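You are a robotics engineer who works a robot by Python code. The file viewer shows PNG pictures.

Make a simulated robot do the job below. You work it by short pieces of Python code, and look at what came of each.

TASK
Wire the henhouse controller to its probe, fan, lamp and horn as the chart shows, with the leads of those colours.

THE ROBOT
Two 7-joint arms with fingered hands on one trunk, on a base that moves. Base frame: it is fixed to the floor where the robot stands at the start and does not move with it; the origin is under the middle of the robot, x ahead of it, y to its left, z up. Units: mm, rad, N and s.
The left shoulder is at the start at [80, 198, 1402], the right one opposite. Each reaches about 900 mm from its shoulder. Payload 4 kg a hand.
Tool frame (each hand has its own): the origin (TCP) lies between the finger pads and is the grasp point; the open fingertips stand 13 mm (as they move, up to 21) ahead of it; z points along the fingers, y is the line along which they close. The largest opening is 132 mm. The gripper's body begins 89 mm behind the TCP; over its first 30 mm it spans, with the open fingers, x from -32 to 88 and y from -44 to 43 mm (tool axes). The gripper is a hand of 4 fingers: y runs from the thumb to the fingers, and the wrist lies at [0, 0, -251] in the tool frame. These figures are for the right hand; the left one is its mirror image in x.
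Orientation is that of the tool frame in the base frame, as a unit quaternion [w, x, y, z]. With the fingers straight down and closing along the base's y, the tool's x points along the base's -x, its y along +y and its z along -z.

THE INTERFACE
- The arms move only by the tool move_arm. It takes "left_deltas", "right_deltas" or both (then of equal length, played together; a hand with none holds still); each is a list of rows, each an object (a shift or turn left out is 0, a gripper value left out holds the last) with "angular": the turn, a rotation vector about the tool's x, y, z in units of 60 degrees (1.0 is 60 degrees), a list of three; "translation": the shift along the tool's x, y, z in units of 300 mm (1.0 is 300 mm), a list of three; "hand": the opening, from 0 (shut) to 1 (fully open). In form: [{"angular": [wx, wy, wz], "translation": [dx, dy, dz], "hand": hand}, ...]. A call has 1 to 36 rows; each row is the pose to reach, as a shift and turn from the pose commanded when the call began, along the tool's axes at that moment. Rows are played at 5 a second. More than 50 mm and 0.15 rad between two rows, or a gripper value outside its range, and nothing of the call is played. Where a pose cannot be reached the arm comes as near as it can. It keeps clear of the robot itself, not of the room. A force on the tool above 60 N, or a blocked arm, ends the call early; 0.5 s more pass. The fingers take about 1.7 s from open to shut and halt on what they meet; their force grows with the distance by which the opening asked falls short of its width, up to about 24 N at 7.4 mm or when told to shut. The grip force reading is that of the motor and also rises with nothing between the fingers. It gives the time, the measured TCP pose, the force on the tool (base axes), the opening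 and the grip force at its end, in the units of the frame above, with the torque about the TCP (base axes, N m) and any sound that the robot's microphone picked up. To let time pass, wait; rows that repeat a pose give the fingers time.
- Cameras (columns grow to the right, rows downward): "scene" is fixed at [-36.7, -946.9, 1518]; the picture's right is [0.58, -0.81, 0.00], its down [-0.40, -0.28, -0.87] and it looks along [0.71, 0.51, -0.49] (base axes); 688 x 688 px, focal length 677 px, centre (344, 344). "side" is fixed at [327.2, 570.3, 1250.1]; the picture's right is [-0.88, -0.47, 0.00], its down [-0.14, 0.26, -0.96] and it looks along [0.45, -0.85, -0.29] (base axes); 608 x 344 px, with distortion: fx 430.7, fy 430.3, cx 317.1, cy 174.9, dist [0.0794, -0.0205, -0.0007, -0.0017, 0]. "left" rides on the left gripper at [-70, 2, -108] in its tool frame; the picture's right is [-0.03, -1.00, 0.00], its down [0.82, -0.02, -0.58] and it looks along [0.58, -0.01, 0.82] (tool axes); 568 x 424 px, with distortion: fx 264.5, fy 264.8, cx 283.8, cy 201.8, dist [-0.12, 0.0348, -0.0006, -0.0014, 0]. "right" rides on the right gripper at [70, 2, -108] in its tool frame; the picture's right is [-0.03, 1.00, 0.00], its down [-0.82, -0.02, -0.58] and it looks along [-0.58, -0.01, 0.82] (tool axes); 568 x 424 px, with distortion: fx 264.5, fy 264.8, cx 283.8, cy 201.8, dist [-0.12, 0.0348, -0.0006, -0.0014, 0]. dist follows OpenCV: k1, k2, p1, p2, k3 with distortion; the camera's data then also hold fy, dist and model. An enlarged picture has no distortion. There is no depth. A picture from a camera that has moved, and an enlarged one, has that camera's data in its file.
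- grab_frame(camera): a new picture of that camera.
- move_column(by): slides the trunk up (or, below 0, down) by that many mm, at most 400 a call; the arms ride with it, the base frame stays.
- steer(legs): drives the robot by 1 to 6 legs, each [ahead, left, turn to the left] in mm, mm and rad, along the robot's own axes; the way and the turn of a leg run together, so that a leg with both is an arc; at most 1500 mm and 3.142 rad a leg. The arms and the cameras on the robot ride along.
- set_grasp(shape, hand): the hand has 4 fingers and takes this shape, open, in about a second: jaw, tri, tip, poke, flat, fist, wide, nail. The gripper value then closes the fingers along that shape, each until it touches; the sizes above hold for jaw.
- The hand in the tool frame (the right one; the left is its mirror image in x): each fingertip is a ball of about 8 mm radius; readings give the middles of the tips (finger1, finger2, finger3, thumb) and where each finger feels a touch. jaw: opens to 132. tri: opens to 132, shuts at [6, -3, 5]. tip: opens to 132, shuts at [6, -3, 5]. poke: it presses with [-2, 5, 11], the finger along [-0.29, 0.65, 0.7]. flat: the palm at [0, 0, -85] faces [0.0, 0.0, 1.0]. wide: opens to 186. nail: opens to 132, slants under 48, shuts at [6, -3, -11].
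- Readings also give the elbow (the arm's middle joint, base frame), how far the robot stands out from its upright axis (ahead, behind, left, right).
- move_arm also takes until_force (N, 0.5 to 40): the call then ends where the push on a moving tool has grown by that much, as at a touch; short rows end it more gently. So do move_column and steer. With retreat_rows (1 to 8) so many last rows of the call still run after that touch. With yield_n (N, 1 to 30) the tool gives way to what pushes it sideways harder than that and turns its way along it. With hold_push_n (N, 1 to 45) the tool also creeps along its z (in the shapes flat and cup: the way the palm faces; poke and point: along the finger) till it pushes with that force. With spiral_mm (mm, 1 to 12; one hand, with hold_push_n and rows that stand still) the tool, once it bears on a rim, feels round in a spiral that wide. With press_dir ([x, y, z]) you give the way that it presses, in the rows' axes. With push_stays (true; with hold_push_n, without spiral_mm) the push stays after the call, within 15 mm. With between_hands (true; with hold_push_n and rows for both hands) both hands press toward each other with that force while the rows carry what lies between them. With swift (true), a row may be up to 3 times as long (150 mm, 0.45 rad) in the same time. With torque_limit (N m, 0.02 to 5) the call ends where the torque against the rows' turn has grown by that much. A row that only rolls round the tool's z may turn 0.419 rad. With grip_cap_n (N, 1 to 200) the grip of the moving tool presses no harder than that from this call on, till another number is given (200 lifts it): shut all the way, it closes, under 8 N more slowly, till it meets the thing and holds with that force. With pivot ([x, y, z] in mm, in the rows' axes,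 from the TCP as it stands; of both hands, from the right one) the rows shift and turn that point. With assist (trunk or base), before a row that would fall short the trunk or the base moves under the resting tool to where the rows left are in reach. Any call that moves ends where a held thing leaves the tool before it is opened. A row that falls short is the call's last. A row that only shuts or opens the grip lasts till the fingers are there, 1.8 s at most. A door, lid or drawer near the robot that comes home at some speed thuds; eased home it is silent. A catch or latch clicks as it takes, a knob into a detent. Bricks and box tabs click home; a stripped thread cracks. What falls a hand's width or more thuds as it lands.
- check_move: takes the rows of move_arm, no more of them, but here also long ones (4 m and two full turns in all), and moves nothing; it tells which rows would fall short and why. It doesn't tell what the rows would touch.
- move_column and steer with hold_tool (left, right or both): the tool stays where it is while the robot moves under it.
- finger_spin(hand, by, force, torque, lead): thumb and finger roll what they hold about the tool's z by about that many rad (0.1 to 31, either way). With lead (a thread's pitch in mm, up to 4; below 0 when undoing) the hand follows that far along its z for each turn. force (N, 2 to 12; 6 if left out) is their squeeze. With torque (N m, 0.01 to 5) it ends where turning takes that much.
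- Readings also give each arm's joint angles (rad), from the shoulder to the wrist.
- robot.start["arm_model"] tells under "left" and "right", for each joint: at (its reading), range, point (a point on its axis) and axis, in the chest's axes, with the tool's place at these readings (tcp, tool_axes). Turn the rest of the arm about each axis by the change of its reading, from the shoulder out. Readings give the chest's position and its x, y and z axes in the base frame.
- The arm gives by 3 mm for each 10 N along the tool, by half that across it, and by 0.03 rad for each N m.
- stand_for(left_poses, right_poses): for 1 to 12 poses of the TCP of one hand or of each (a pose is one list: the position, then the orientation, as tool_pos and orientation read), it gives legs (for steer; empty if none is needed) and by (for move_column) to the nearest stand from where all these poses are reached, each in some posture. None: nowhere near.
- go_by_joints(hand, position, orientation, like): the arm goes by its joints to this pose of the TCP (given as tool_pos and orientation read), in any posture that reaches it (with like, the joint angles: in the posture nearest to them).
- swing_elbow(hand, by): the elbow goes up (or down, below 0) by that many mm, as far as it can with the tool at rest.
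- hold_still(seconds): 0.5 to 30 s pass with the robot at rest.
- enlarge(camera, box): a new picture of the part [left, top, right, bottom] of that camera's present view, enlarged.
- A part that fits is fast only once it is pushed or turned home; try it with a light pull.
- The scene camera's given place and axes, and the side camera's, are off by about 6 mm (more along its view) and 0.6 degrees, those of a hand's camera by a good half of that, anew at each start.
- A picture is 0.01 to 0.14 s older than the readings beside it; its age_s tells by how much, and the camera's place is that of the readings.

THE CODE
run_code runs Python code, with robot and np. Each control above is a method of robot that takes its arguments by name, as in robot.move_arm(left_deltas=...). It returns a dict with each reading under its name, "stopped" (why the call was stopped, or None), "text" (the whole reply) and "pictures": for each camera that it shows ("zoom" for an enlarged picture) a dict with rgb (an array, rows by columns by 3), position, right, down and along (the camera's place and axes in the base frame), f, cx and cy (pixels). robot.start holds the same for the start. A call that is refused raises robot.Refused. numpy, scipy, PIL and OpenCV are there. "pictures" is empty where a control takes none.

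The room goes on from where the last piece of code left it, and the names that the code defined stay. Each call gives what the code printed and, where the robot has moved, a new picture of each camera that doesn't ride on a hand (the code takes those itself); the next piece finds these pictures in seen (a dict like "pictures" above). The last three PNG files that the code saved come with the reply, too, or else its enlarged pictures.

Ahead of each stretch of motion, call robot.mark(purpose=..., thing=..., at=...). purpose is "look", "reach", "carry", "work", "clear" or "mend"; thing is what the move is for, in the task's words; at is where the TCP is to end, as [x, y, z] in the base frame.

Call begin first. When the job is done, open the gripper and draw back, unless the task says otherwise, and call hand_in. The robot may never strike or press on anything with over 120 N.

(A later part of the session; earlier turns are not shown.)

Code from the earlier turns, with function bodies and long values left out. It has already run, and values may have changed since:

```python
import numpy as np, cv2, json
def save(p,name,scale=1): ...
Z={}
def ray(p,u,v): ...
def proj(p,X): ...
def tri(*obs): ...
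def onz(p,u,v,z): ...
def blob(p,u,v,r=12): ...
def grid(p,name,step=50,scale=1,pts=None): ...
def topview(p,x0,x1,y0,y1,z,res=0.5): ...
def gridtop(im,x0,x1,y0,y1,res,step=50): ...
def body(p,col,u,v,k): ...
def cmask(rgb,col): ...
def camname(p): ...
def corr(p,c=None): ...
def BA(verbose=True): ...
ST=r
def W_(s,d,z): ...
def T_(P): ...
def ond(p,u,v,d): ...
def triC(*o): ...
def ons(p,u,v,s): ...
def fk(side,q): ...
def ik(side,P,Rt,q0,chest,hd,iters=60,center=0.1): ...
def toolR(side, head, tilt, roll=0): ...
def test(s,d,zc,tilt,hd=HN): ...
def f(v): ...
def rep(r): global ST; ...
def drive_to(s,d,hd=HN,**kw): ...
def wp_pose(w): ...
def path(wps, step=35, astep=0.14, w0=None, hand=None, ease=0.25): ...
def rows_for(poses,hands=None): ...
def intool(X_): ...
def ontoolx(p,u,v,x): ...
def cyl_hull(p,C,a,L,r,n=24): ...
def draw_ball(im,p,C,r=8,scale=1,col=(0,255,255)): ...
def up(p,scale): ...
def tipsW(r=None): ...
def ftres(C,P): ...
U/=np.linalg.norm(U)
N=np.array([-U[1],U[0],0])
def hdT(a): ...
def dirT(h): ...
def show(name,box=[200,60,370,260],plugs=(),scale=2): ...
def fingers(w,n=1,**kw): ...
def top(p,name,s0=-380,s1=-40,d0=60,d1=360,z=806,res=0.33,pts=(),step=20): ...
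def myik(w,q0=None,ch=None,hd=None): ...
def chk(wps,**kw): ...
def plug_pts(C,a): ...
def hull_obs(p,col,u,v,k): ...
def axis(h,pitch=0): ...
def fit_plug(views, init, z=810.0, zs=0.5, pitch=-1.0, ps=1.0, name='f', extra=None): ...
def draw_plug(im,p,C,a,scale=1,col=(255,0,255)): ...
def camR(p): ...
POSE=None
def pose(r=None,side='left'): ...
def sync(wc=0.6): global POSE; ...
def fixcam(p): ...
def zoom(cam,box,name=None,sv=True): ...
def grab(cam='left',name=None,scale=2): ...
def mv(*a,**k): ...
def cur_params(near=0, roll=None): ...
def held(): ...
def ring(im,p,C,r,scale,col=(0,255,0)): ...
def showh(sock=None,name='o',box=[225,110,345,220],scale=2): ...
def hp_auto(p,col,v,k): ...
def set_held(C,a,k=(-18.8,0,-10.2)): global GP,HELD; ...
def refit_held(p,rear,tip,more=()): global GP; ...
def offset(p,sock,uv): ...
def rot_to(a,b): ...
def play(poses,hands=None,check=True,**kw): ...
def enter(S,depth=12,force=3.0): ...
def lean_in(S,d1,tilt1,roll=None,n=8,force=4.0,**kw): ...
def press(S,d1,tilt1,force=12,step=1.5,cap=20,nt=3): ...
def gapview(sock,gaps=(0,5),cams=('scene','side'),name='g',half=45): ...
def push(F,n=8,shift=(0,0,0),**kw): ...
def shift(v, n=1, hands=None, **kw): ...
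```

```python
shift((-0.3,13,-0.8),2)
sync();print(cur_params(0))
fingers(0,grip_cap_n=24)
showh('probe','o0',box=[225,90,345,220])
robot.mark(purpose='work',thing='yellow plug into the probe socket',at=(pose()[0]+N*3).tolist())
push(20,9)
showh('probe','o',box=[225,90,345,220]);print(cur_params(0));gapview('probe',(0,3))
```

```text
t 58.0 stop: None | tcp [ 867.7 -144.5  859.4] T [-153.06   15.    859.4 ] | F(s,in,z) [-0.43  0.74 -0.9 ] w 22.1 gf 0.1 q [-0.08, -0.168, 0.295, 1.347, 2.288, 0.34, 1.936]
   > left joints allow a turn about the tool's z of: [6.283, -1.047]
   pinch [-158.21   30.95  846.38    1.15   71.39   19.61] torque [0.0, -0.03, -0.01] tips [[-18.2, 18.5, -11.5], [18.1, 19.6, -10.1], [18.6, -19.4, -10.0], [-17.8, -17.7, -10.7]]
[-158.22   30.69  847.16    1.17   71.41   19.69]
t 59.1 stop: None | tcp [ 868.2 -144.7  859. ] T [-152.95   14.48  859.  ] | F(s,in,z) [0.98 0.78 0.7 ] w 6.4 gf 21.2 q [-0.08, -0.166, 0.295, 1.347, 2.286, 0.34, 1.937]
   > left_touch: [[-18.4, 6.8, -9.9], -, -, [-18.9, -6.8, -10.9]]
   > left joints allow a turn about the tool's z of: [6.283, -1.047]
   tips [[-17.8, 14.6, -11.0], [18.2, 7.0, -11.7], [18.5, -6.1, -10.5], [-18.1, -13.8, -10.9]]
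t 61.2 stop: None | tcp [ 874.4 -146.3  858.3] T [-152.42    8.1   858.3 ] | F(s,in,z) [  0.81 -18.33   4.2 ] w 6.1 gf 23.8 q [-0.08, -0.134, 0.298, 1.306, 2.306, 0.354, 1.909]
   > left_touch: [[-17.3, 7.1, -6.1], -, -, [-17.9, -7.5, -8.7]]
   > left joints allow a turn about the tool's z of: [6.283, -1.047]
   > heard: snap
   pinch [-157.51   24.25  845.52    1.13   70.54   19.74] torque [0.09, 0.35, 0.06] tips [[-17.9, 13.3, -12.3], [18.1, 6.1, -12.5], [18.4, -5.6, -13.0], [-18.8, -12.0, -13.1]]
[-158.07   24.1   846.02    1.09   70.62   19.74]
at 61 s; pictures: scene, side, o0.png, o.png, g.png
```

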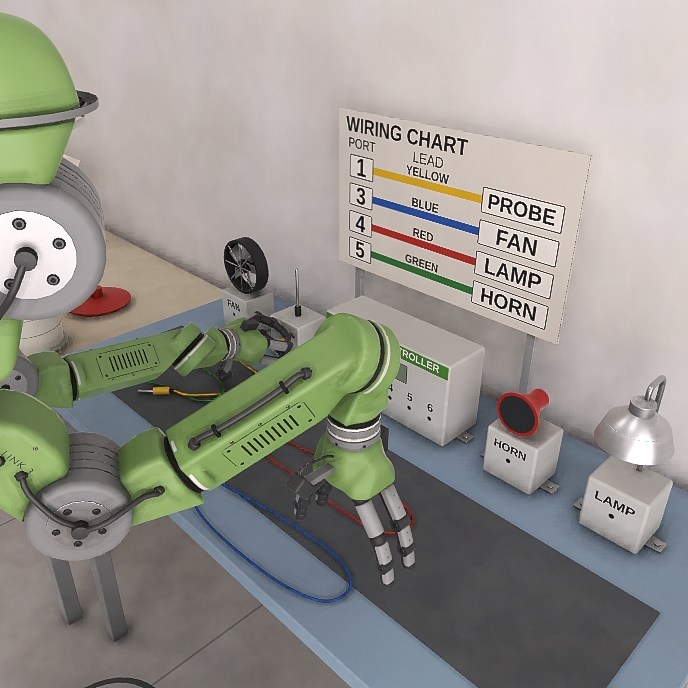

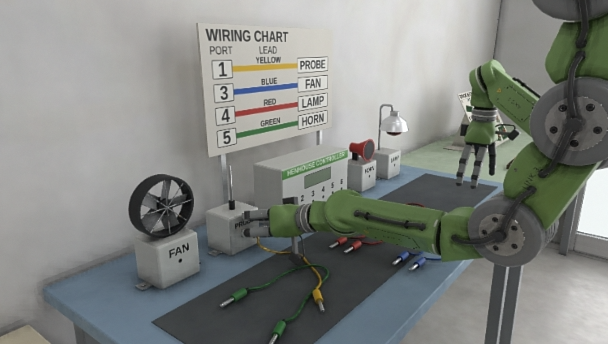

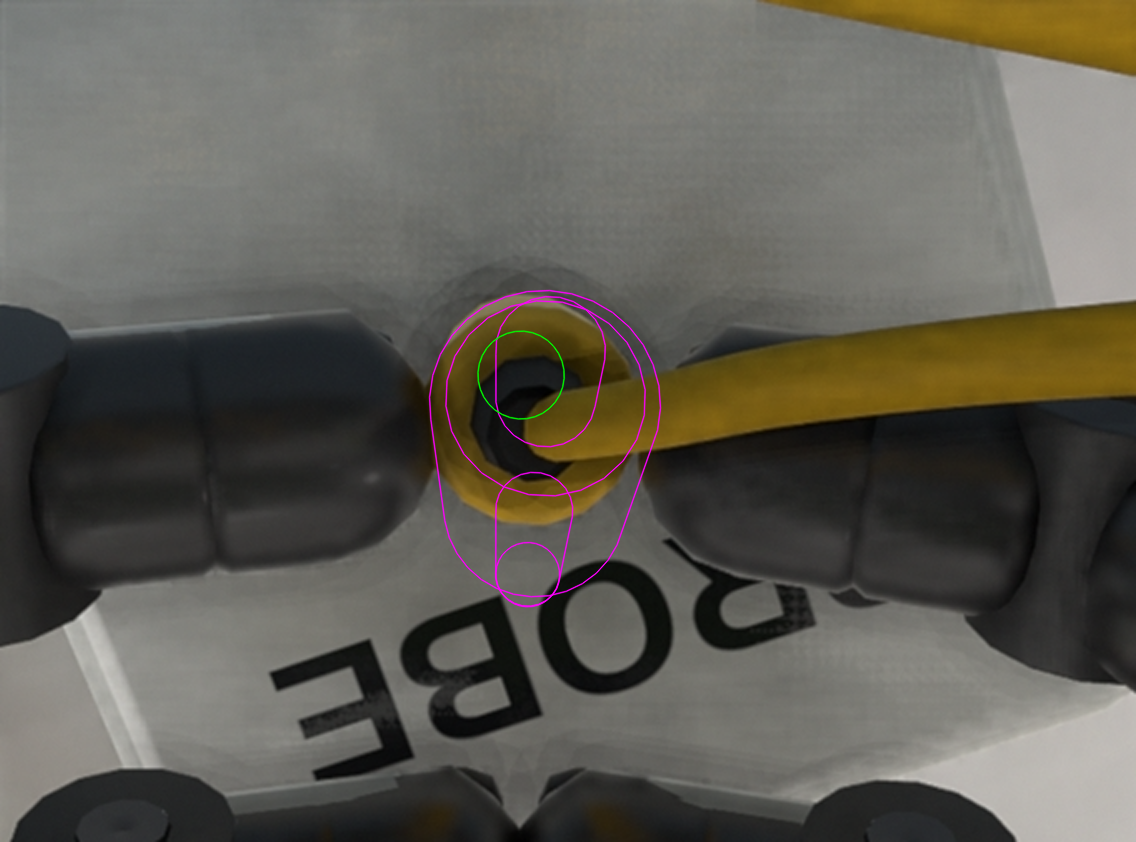

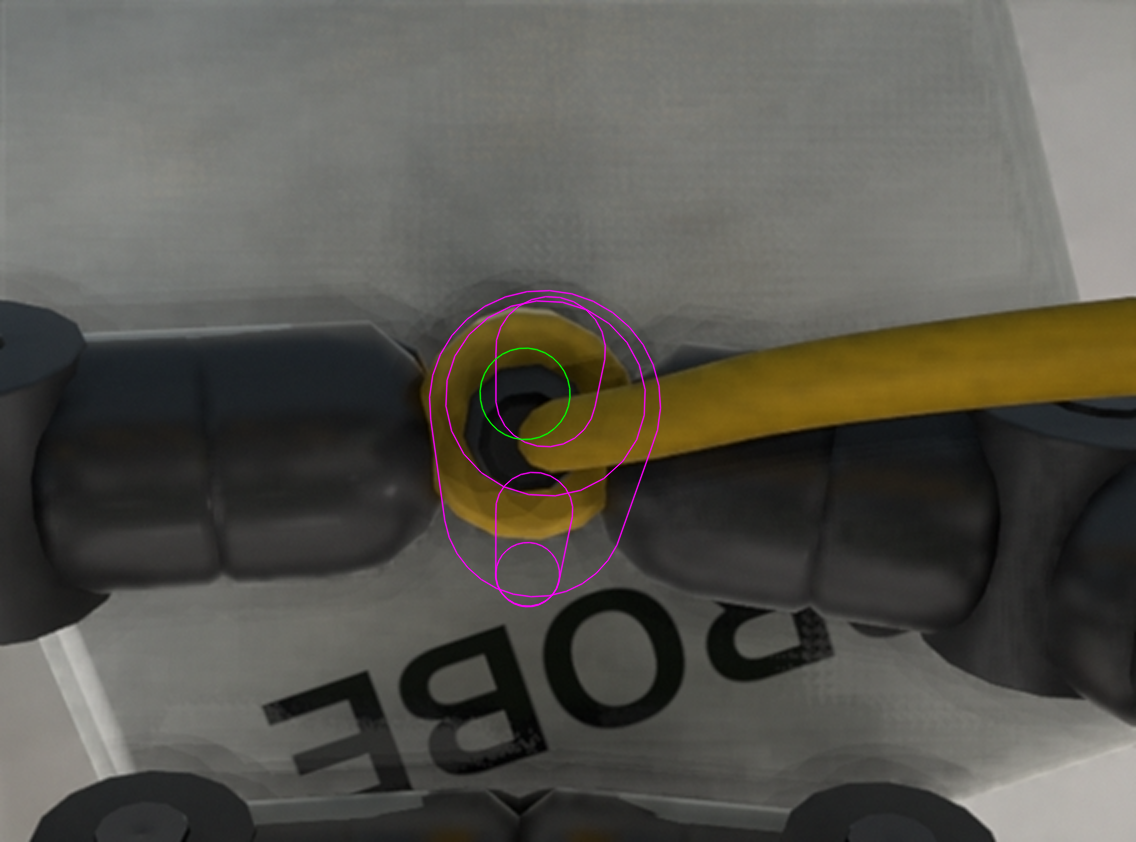

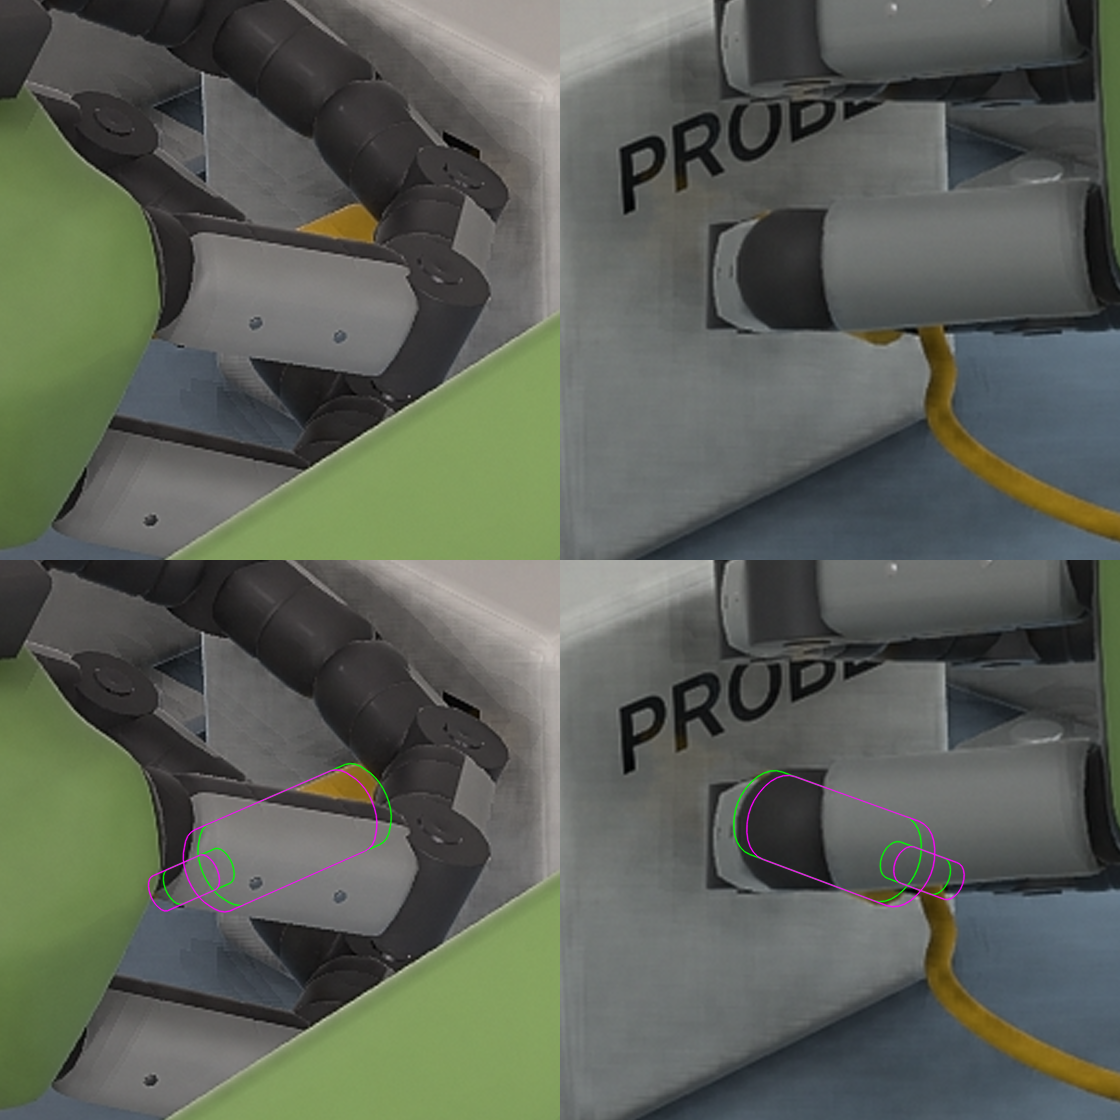

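```python
robot.mark(purpose='work',thing='yellow plug in the probe socket, light pull',at=(pose()[0]-N*3).tolist())
shift((0,17.5,0),4)
sync();print(cur_params(0));gapview('probe',(0,3))
```

```text
t 62.4 stop: None | tcp [ 871.  -146.5  861. ] T [-151.65   11.41  861.  ] | F(s,in,z) [0.33 7.56 0.1 ] w 2.4 gf 24.0 q [-0.079, -0.162, 0.293, 1.344, 2.286, 0.335, 1.939]
   > left_touch: [[-19.0, 7.1, -6.8], -, -, [-19.4, -7.6, -8.3]]
   > left joints allow a turn about the tool's z of: [6.283, -1.047]
   pinch [-156.82   27.31  847.92    1.18   71.63   19.65] torque [-0.03, -0.1, -0.06] tips [[-17.8, 11.3, -9.3], [18.1, 6.1, -12.5], [18.4, -5.6, -13.0], [-18.2, -12.5, -11.3]]
[-157.35   27.86  847.85    1.13   71.67   19.63]
at 62 s; pictures: scene, side, g.png
```

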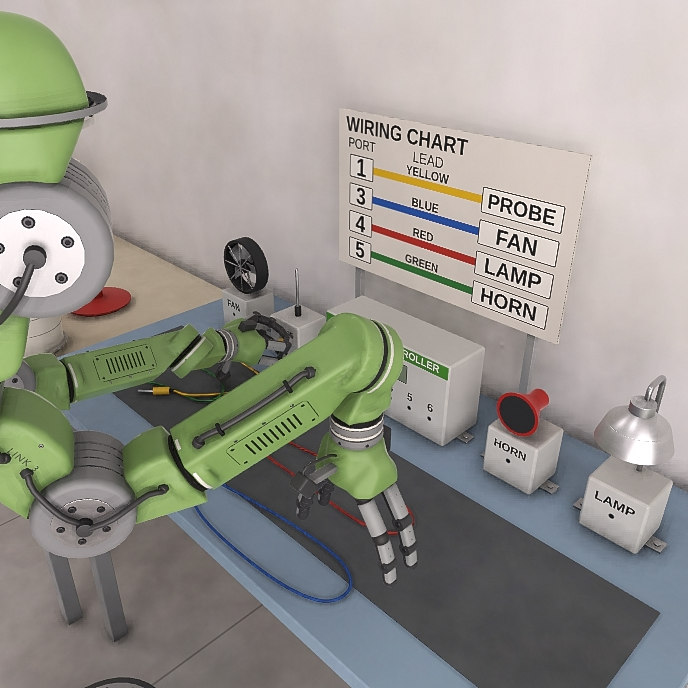

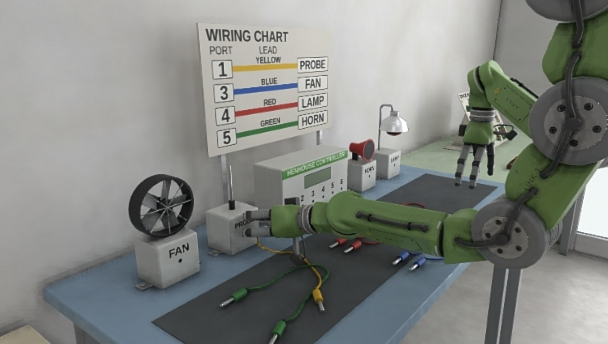

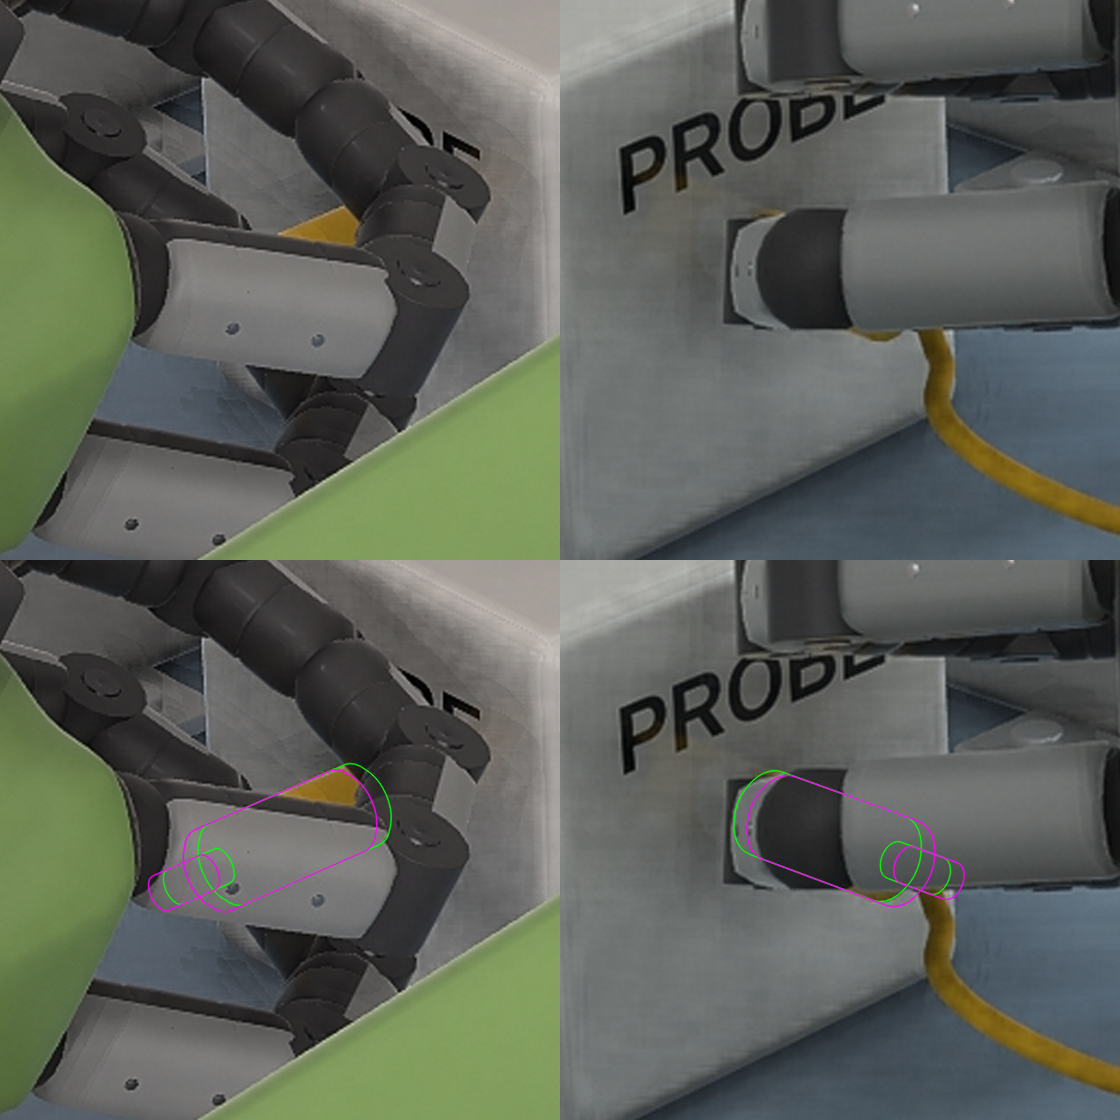

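```python
robot.mark(purpose='clear',thing='yellow plug in the probe socket',at=W_(-165,70,890).tolist())
fingers(23,grip_cap_n=6)
GP=np.array([-18.,0,-11]);sync();c=cur_params(0);print(c)
h=138.3;g=np.array([-220,253.3,0])+23*dirT(h)
robot.mark(purpose='reach',thing='yellow lead, second plug',at=wp_pose([g[0],g[1],812,h,30,0])[0].tolist())
mv([[c[0]+6,c[1]+14,868,2,64,18],[-165,110,895,30,45,8],[-205,220,885,100,32,0],[g[0],g[1],842,h,30,0]],step=35,astep=0.14)
a=zoom('scene',[100,310,290,440],'s_z',False);top(a,'t1',s0=-380,s1=-40,d0=20,d1=330)
show('o',box=[150,0,420,220]);zoom('side',[205,200,365,344],'d_z');
```

```text
t 64.7 stop: None | tcp [ 871.4 -146.1  861.5] T [-152.11   11.09  861.5 ] | F(s,in,z) [ 0.38  0.17 -0.1 ] w 22.2 gf 0.0 q [-0.079, -0.157, 0.297, 1.337, 2.293, 0.335, 1.932]
   > left joints allow a turn about the tool's z of: [6.283, -1.047]
   tips [[-17.9, 19.8, -11.1], [18.3, 18.6, -11.3], [17.9, -19.1, -11.0], [-19.7, -20.2, -10.3]]
[-156.17   27.53  848.67    1.22   71.62   19.72]
t 69.3 stop: None | tcp [610.7  -1.1 840.1] T [-251.    292.53  840.1 ] | F(s,in,z) [ 0.02 -0.1  -0.2 ] w 22.6 gf 0.0 q [0.049, -0.311, 0.962, 1.03, 1.499, 2.794, 2.581]
   > left joints allow a turn about the tool's z of: [6.109, -0.349]
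   pinch [-236.96  276.78  840.42  138.29   30.55    0.17] rows 21
at 69 s; pictures: scene, side, t1.png, o.png, d_z.png
```

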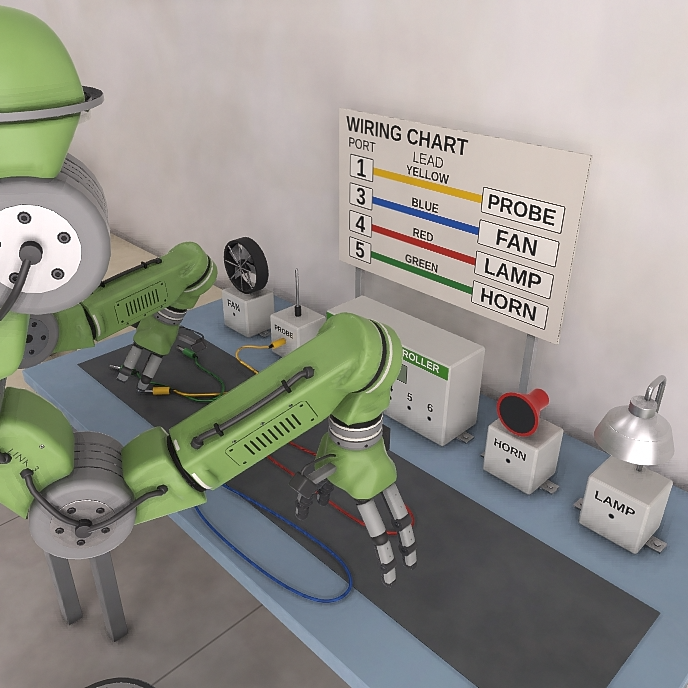

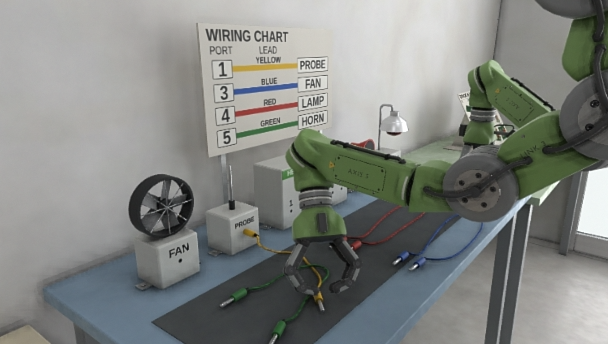

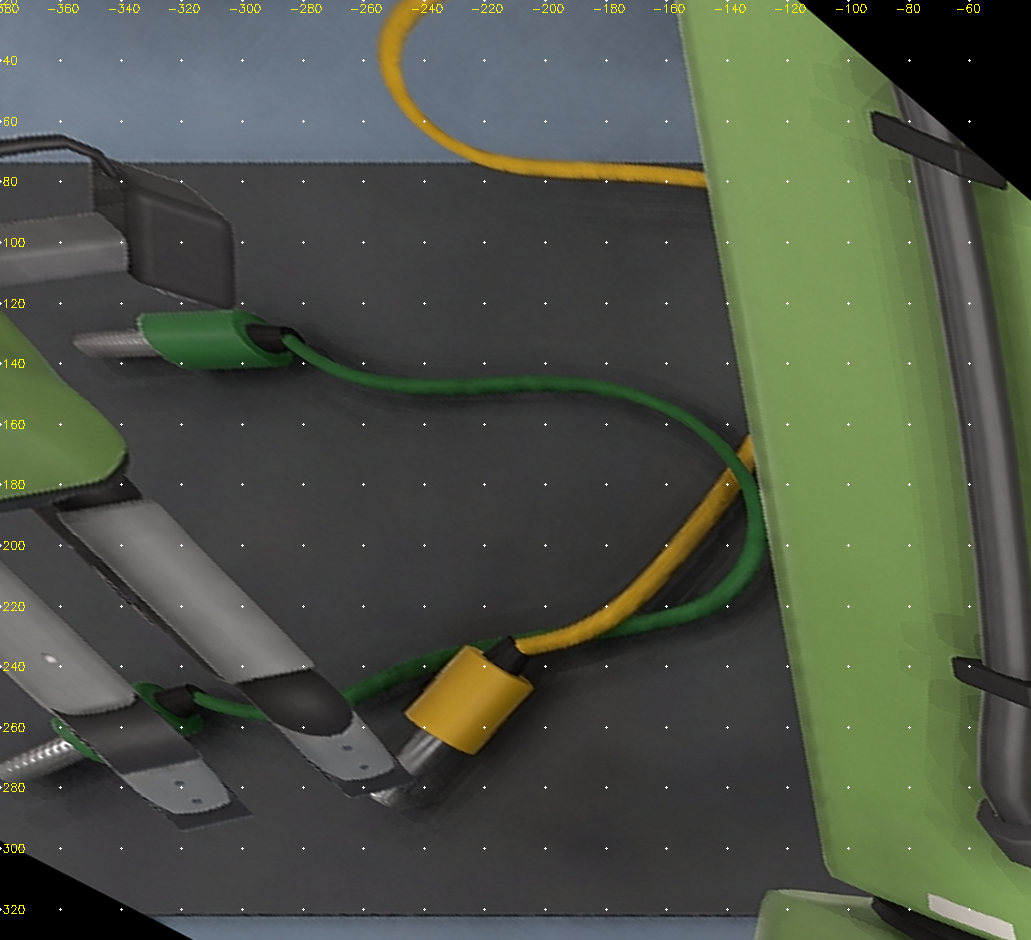

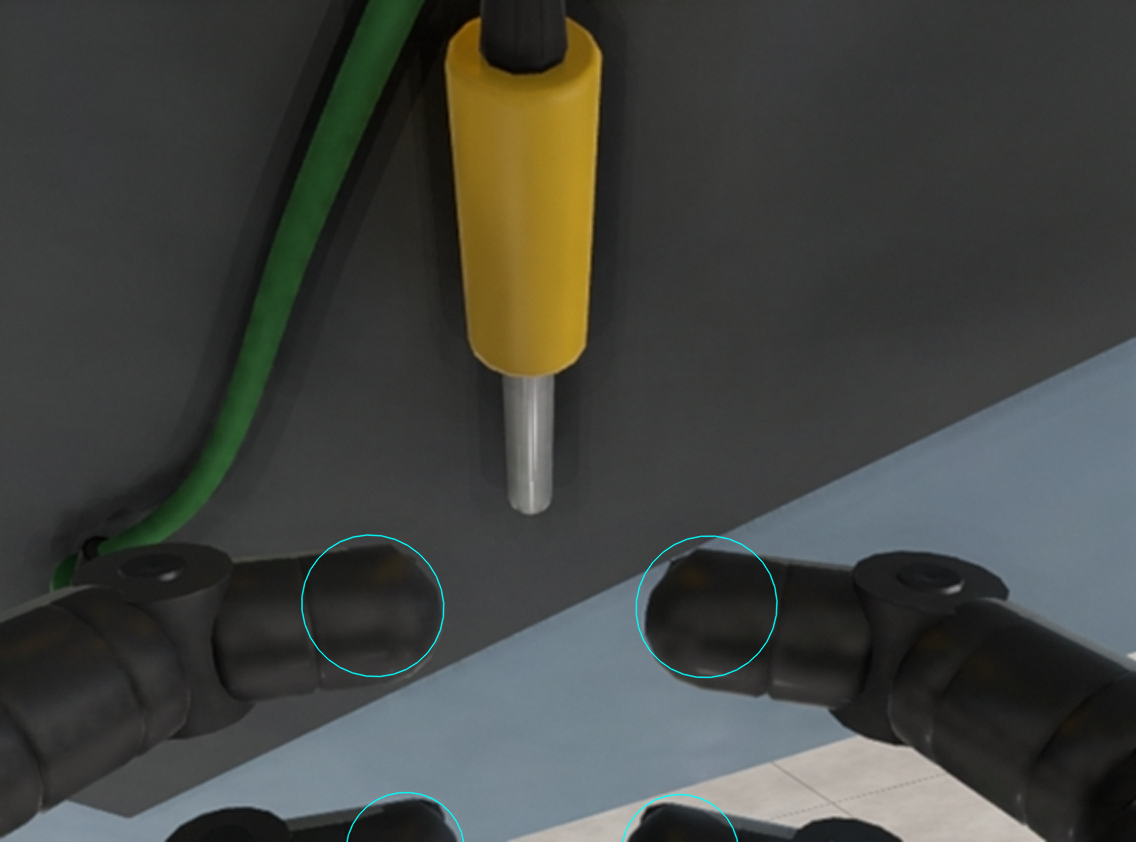

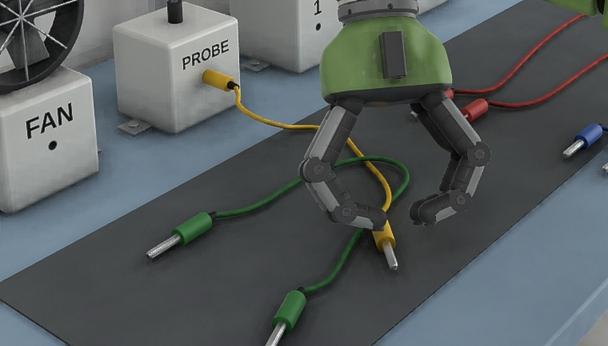

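```python
p=Z['o']
v=fit_plug([(p,None,{'rear':(262,23),'tip':(264.5,246)},1),(Z['s_z'],hp_auto(Z['s_z'],'Y',(-220,253),11),{},0.5)],(-220,253,138),pitch=0,ps=0.5)
def down_on(v,t,tilt,w=None,w0=None,zstart=814.5):
    h=v[3];g=np.array(v[:3])+t*dirT(h)
    robot.mark(purpose='reach',thing=THING,at=wp_pose([g[0],g[1],812,h,tilt,0])[0].tolist())
    if POSE is None or POSE[2] is not ST: sync()
    c=cur_params(h);z0=v[2]+1.8
    ws=[]
    n1=max(2,int(np.ceil((c[2]-z0-6)/9)))
    for i in range(1,n1+1):
        k=i/n1;kl=min(1,k*1.6)
        ws.append([c[0]+kl*(g[0]-c[0]),c[1]+kl*(g[1]-c[1]),c[2]+k*(z0+6-c[2]),c[3]+kl*(h-c[3]),c[4]+kl*(tilt-c[4]),c[5]*(1-kl)])
    for z in np.arange(z0+4,z0-5,-1.5): ws.append([g[0],g[1],z,h,tilt,0])
    play([wp_pose(x) for x in ws],hands=None if w is None else [w/132]*len(ws),until_force=3.0)
    sync();c=cur_params(h);print('at',c,'along',((c[:3]-v[:3])@dirT(h)).round(1),'across',((c[:3]-v[:3])@dirT(h+90)).round(1))
THING='yellow lead, second plug'
down_on(v,9,30,w=20)
show('o',box=[200,80,370,260],plugs=[(W_(*v[:3]),axis(v[3],v[4]))]);zoom('side',[275,265,365,325],'d_z');
```

```text
plug [-220.4   254.13  810.14  138.46    0.2 ] cost 6.6
t 72.4 stop: stopped in row 9 (left hand): the force on the tool changed by as much as was asked; the commanded pose now lies on the row's line, as far along as the tool got | tcp [626.2 -16.5 811.3] T [-238.43  274.65  811.3 ] | F(s,in,z) [-0.86  0.87  2.3 ] w 20.2 gf 0.0 q [0.026, -0.162, 0.726, 1.082, 1.618, 2.697, 2.719]
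   > left_touch: [[-23.9, 12.7, -2.7], -, -, -]
   > left joints allow a turn about the tool's z of: [6.283, -0.349]
   > stopped in row 9 (left hand): the force on the tool changed by as much as was asked; the commanded pose now lies on the row's line, as far along as the tool got
   pinch [-224.55  258.79  811.98  138.79   29.59    0.11] torque [-0.02, -0.07, -0.01] tips [[-17.8, 18.6, -9.7], [17.8, 17.9, -10.2], [17.7, -17.6, -11.3], [-18.9, -17.8, -10.5]]
at [-224.55  259.06  811.52  138.79   29.6     0.15] along 6.4 across 0.2
at 72 s; pictures: scene, side, f.png, o.png, d_z.png
```

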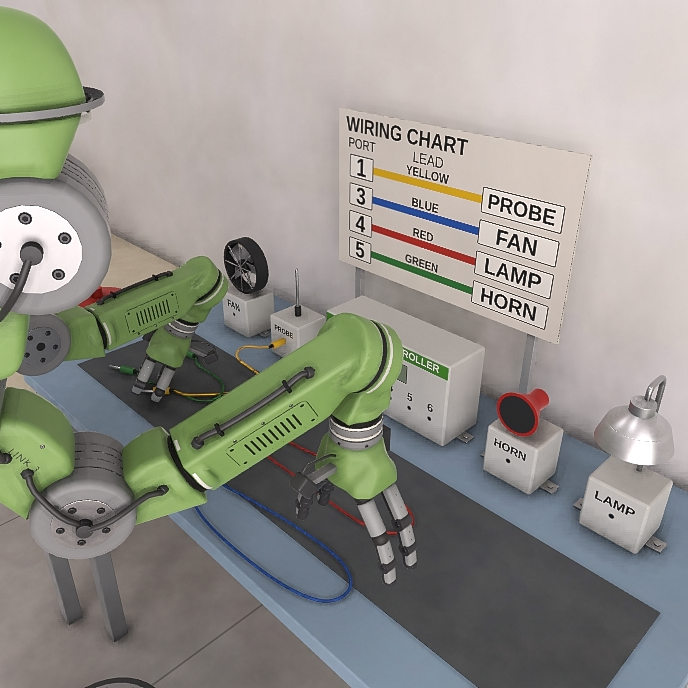

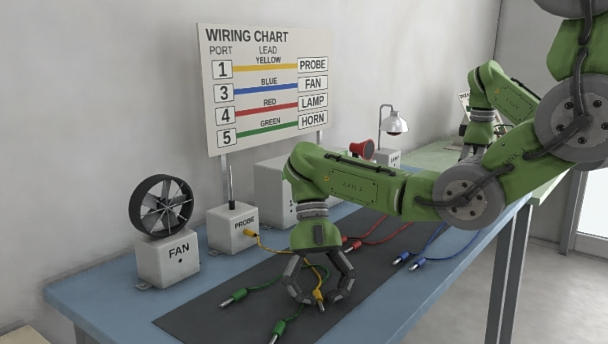

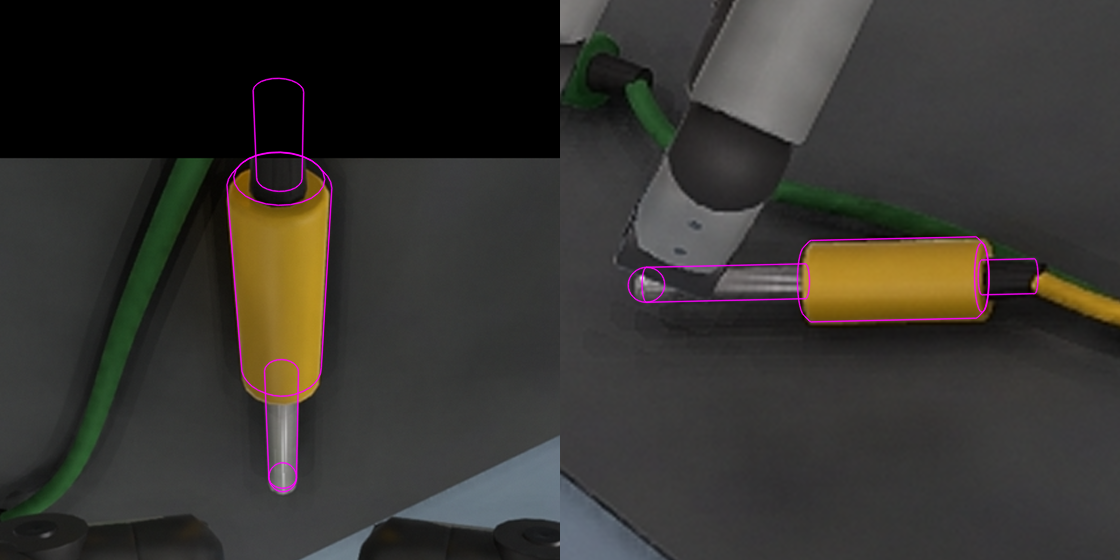

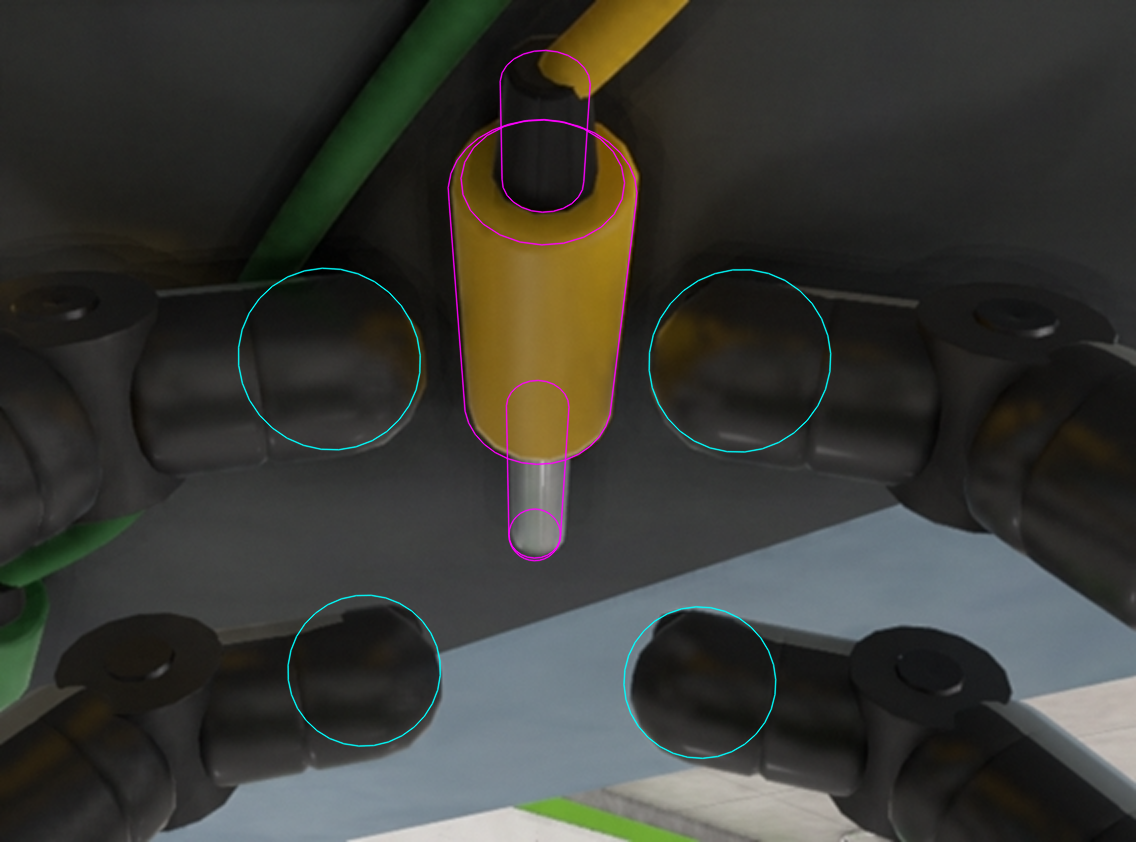

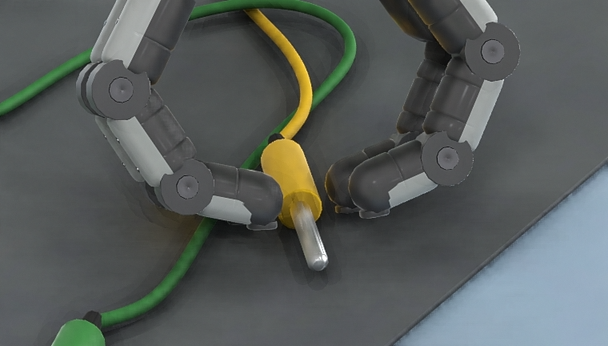

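```python
fingers(0,grip_cap_n=6)
robot.mark(purpose='carry',thing='yellow lead, second plug (over the green lead, to free it)',at=wp_pose([-257,199,812.5,100,30,0])[0].tolist())
c=cur_params(138)
mv([[c[0]-1,c[1]-3,835,137,30],[-245,222,845,118,30],[-257,200,832,100,30],[-257,199,812.7,100,30]],step=16,astep=0.1)
a=zoom('scene',[100,310,290,440],'s_z',False);top(a,'t1',s0=-380,s1=-40,d0=20,d1=330)
zoom('side',[205,220,365,344],'d_z');
```

```text
t 73.1 stop: None | tcp [626.  -16.3 811.6] T [-238.6   274.88  811.6 ] | F(s,in,z) [-0.9   1.67  2.1 ] w 9.5 gf 0.0 q [0.026, -0.162, 0.728, 1.082, 1.616, 2.698, 2.719]
   > left_touch: [[-21.0, 7.8, -5.1], -, -, [-20.3, -7.4, -8.0]]
   > left joints allow a turn about the tool's z of: [6.283, -0.349]
   tips [[-18.6, 13.5, -10.2], [17.6, 10.7, -10.1], [17.8, -10.8, -10.0], [-18.2, -14.2, -10.2]]
t 75.8 stop: None | tcp [703.   10.  811.4] T [-277.52  203.43  811.4 ] | F(s,in,z) [0.36 0.26 0.1 ] w 0.0 gf 6.1 q [0.017, -0.115, 0.613, 1.178, 1.862, 2.162, 2.464]
   > left joints allow a turn about the tool's z of: [5.934, -0.524]
   pinch [-256.75  199.83  811.9    99.83   30.08    0.39] rows 11
at 76 s; pictures: scene, side, t1.png, d_z.png
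```

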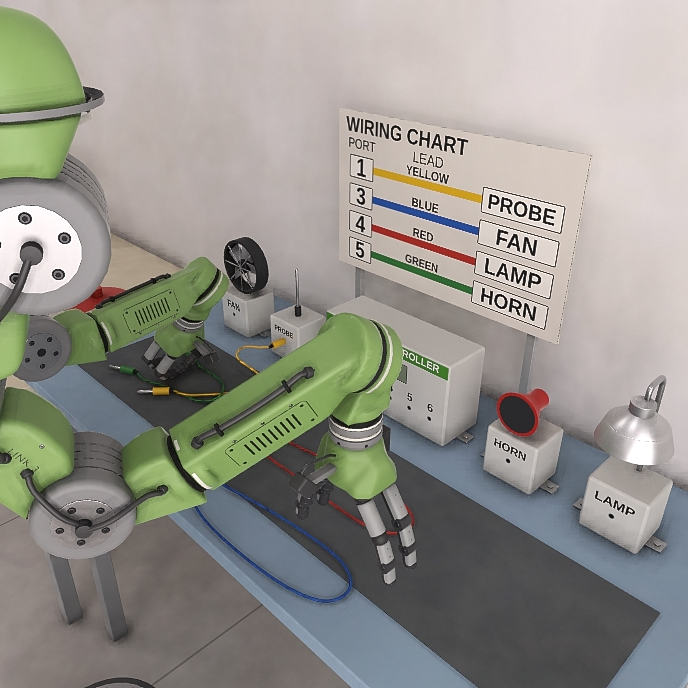

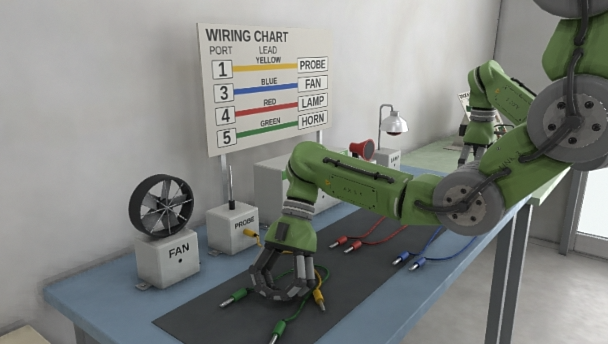

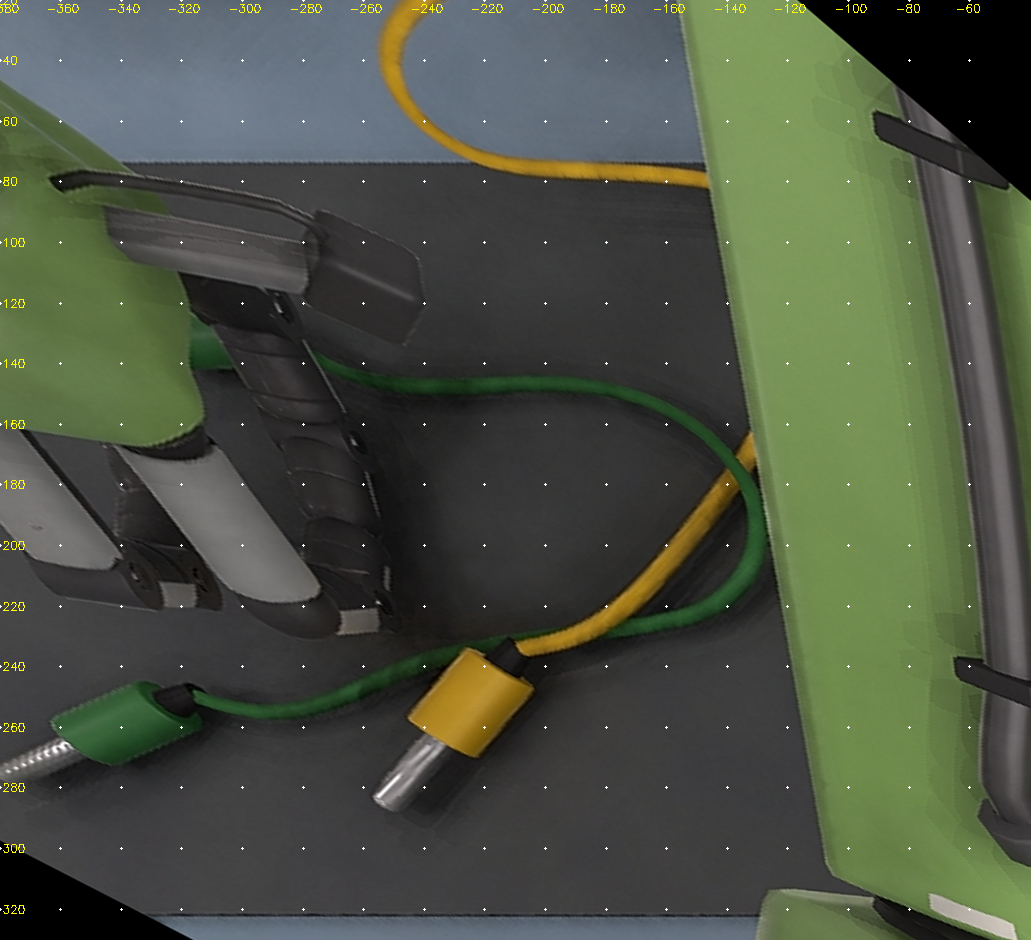

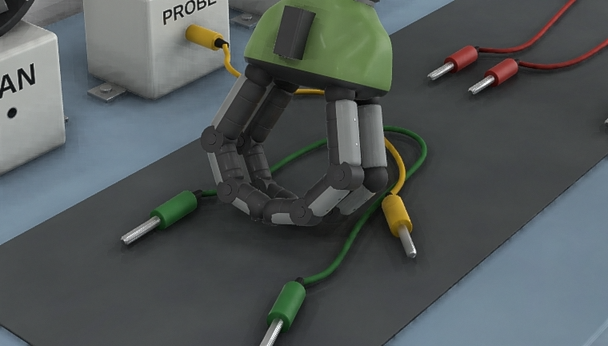

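```python
def grip(cap=6,n=5):
    r=fingers(0,n=n,grip_cap_n=cap)
    for k in range(3):
        if r['left_gripper_force']>0.4*min(cap,10): break
        r=fingers(0,n=3,grip_cap_n=cap)
    assert r['left_gripper_force']>0.3*min(cap,10) and r['left_width']>1.5,'no grip'
    return r
h=v[3];g=np.array(v[:3])+8*dirT(h)
robot.mark(purpose='mend',thing='yellow lead, second plug (grip had not closed)',at=wp_pose([g[0],g[1],812,h,30,0])[0].tolist())
mv([[-252,208,835,106,30],[g[0],g[1]-2,836,h,30]],step=20,astep=0.12,hand=(20/132,20/132))
p=show('o',box=[150,0,420,220],plugs=[(W_(*v[:3]),axis(v[3],v[4]))])
```

```text
t 77.9 stop: None | tcp [628.9 -16.2 834.5] T [-239.19  272.04  834.5 ] | F(s,in,z) [-1.01  0.54 -0.3 ] w 18.6 gf 0.0 q [0.021, -0.206, 0.836, 1.059, 1.491, 2.819, 2.594]
   > left joints allow a turn about the tool's z of: [6.109, -0.349]
   pinch [-225.21  256.25  835.08  138.51   29.84   -0.35] rows 8
at 78 s; pictures: scene, side, o.png
```

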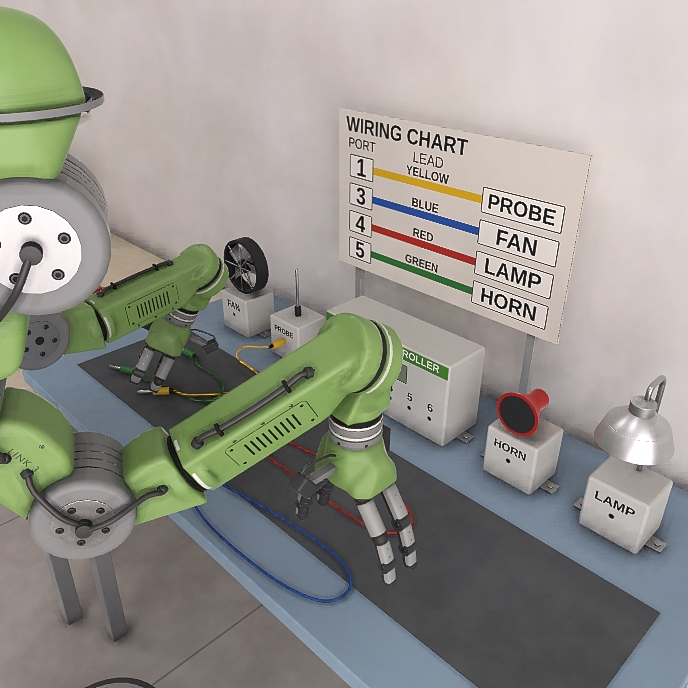

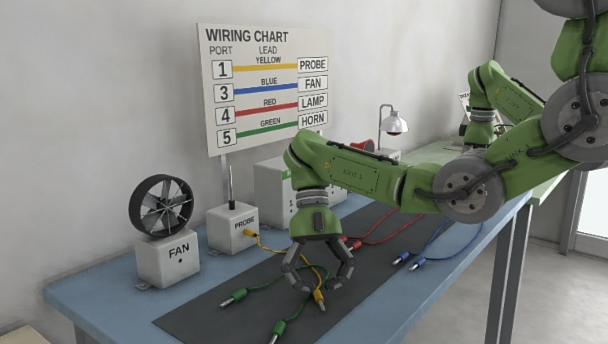

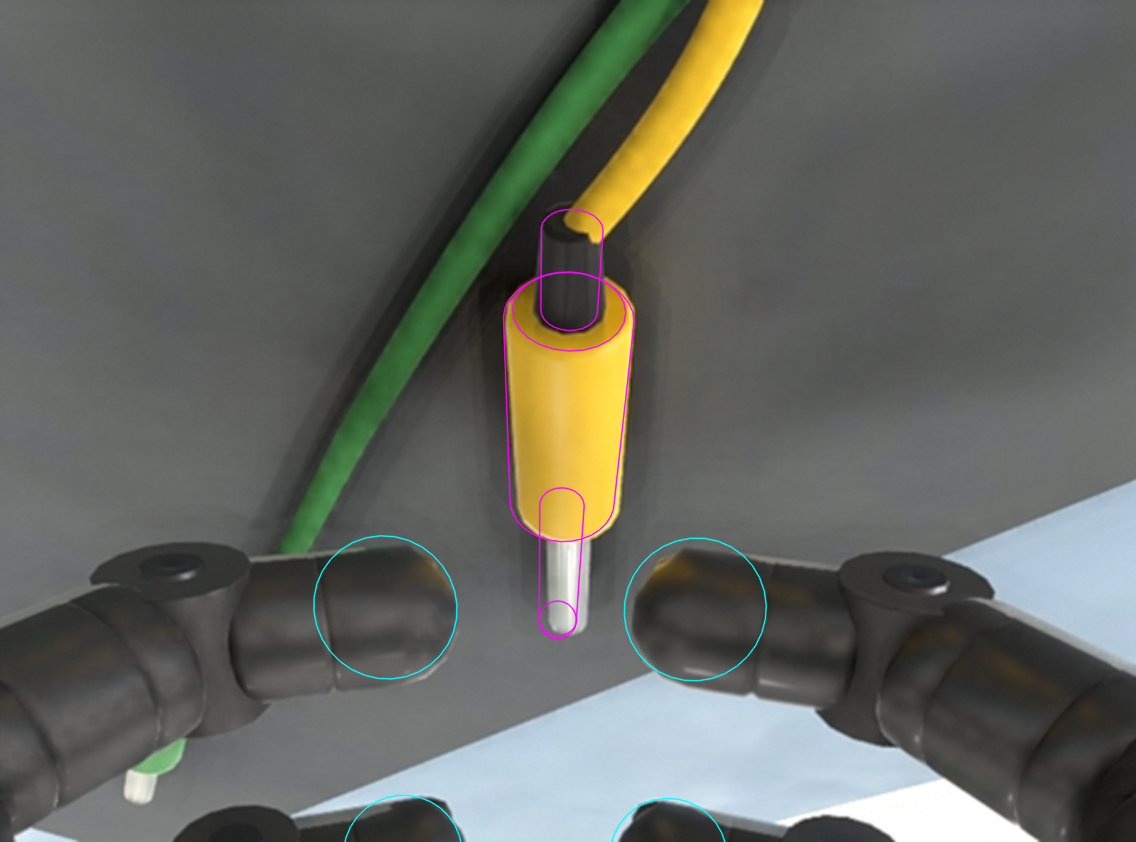

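```python
p=Z['o']
v=fit_plug([(p,None,{'rear':(285,155),'tip':(284,307)},1)],(-220,253,138),pitch=0,ps=0.3,zs=0.3)
down_on(v,8,30,w=20)
grip(6)
show('o',box=[200,80,370,260],plugs=[(W_(*v[:3]),axis(v[3],v[4]))]);
```

```text
plug [-219.96  254.56  809.94  140.08   -0.13] cost 0.8
t 80.5 stop: stopped in row 8 (left hand): the force on the tool changed by as much as was asked; the commanded pose now lies on the row's line, as far along as the tool got | tcp [622.7 -16.4 811.4] T [-237.94  278.12  811.4 ] | F(s,in,z) [-0.48 -0.18  0.4 ] w 18.9 gf 0.0 q [0.026, -0.148, 0.688, 1.115, 1.566, 2.756, 2.679]
   > left joints allow a turn about the tool's z of: [6.283, -0.349]
   > stopped in row 8 (left hand): the force on the tool changed by as much as was asked; the commanded pose now lies on the row's line, as far along as the tool got
   pinch [-224.31  262.03  811.91  139.71   30.03    0.33] torque [0.03, -0.01, -0.02] tips [[-18.3, 17.6, -10.9], [18.4, 18.4, -10.4], [18.3, -17.9, -10.1], [-18.9, -17.4, -10.9]]
at [-224.14  261.32  811.87  139.82   30.      0.29] along 7.9 across 1.1
t 82.1 stop: None | tcp [623.1 -16.6 811.1] T [-237.81  277.69  811.1 ] | F(s,in,z) [ 0.25 -0.26  0.8 ] w 3.9 gf 2.8 q [0.026, -0.145, 0.682, 1.114, 1.567, 2.754, 2.681]
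   > left_touch: [[-18.7, 7.0, -10.7], -, -, [-19.6, -7.3, -8.9]]
   > left joints allow a turn about the tool's z of: [6.283, -0.349]
   tips [[-18.5, 13.4, -11.5], [17.8, 5.7, -9.9], [17.3, -5.3, -10.0], [-18.7, -12.7, -10.7]]
at 82 s; pictures: scene, side, f.png, o.png
```

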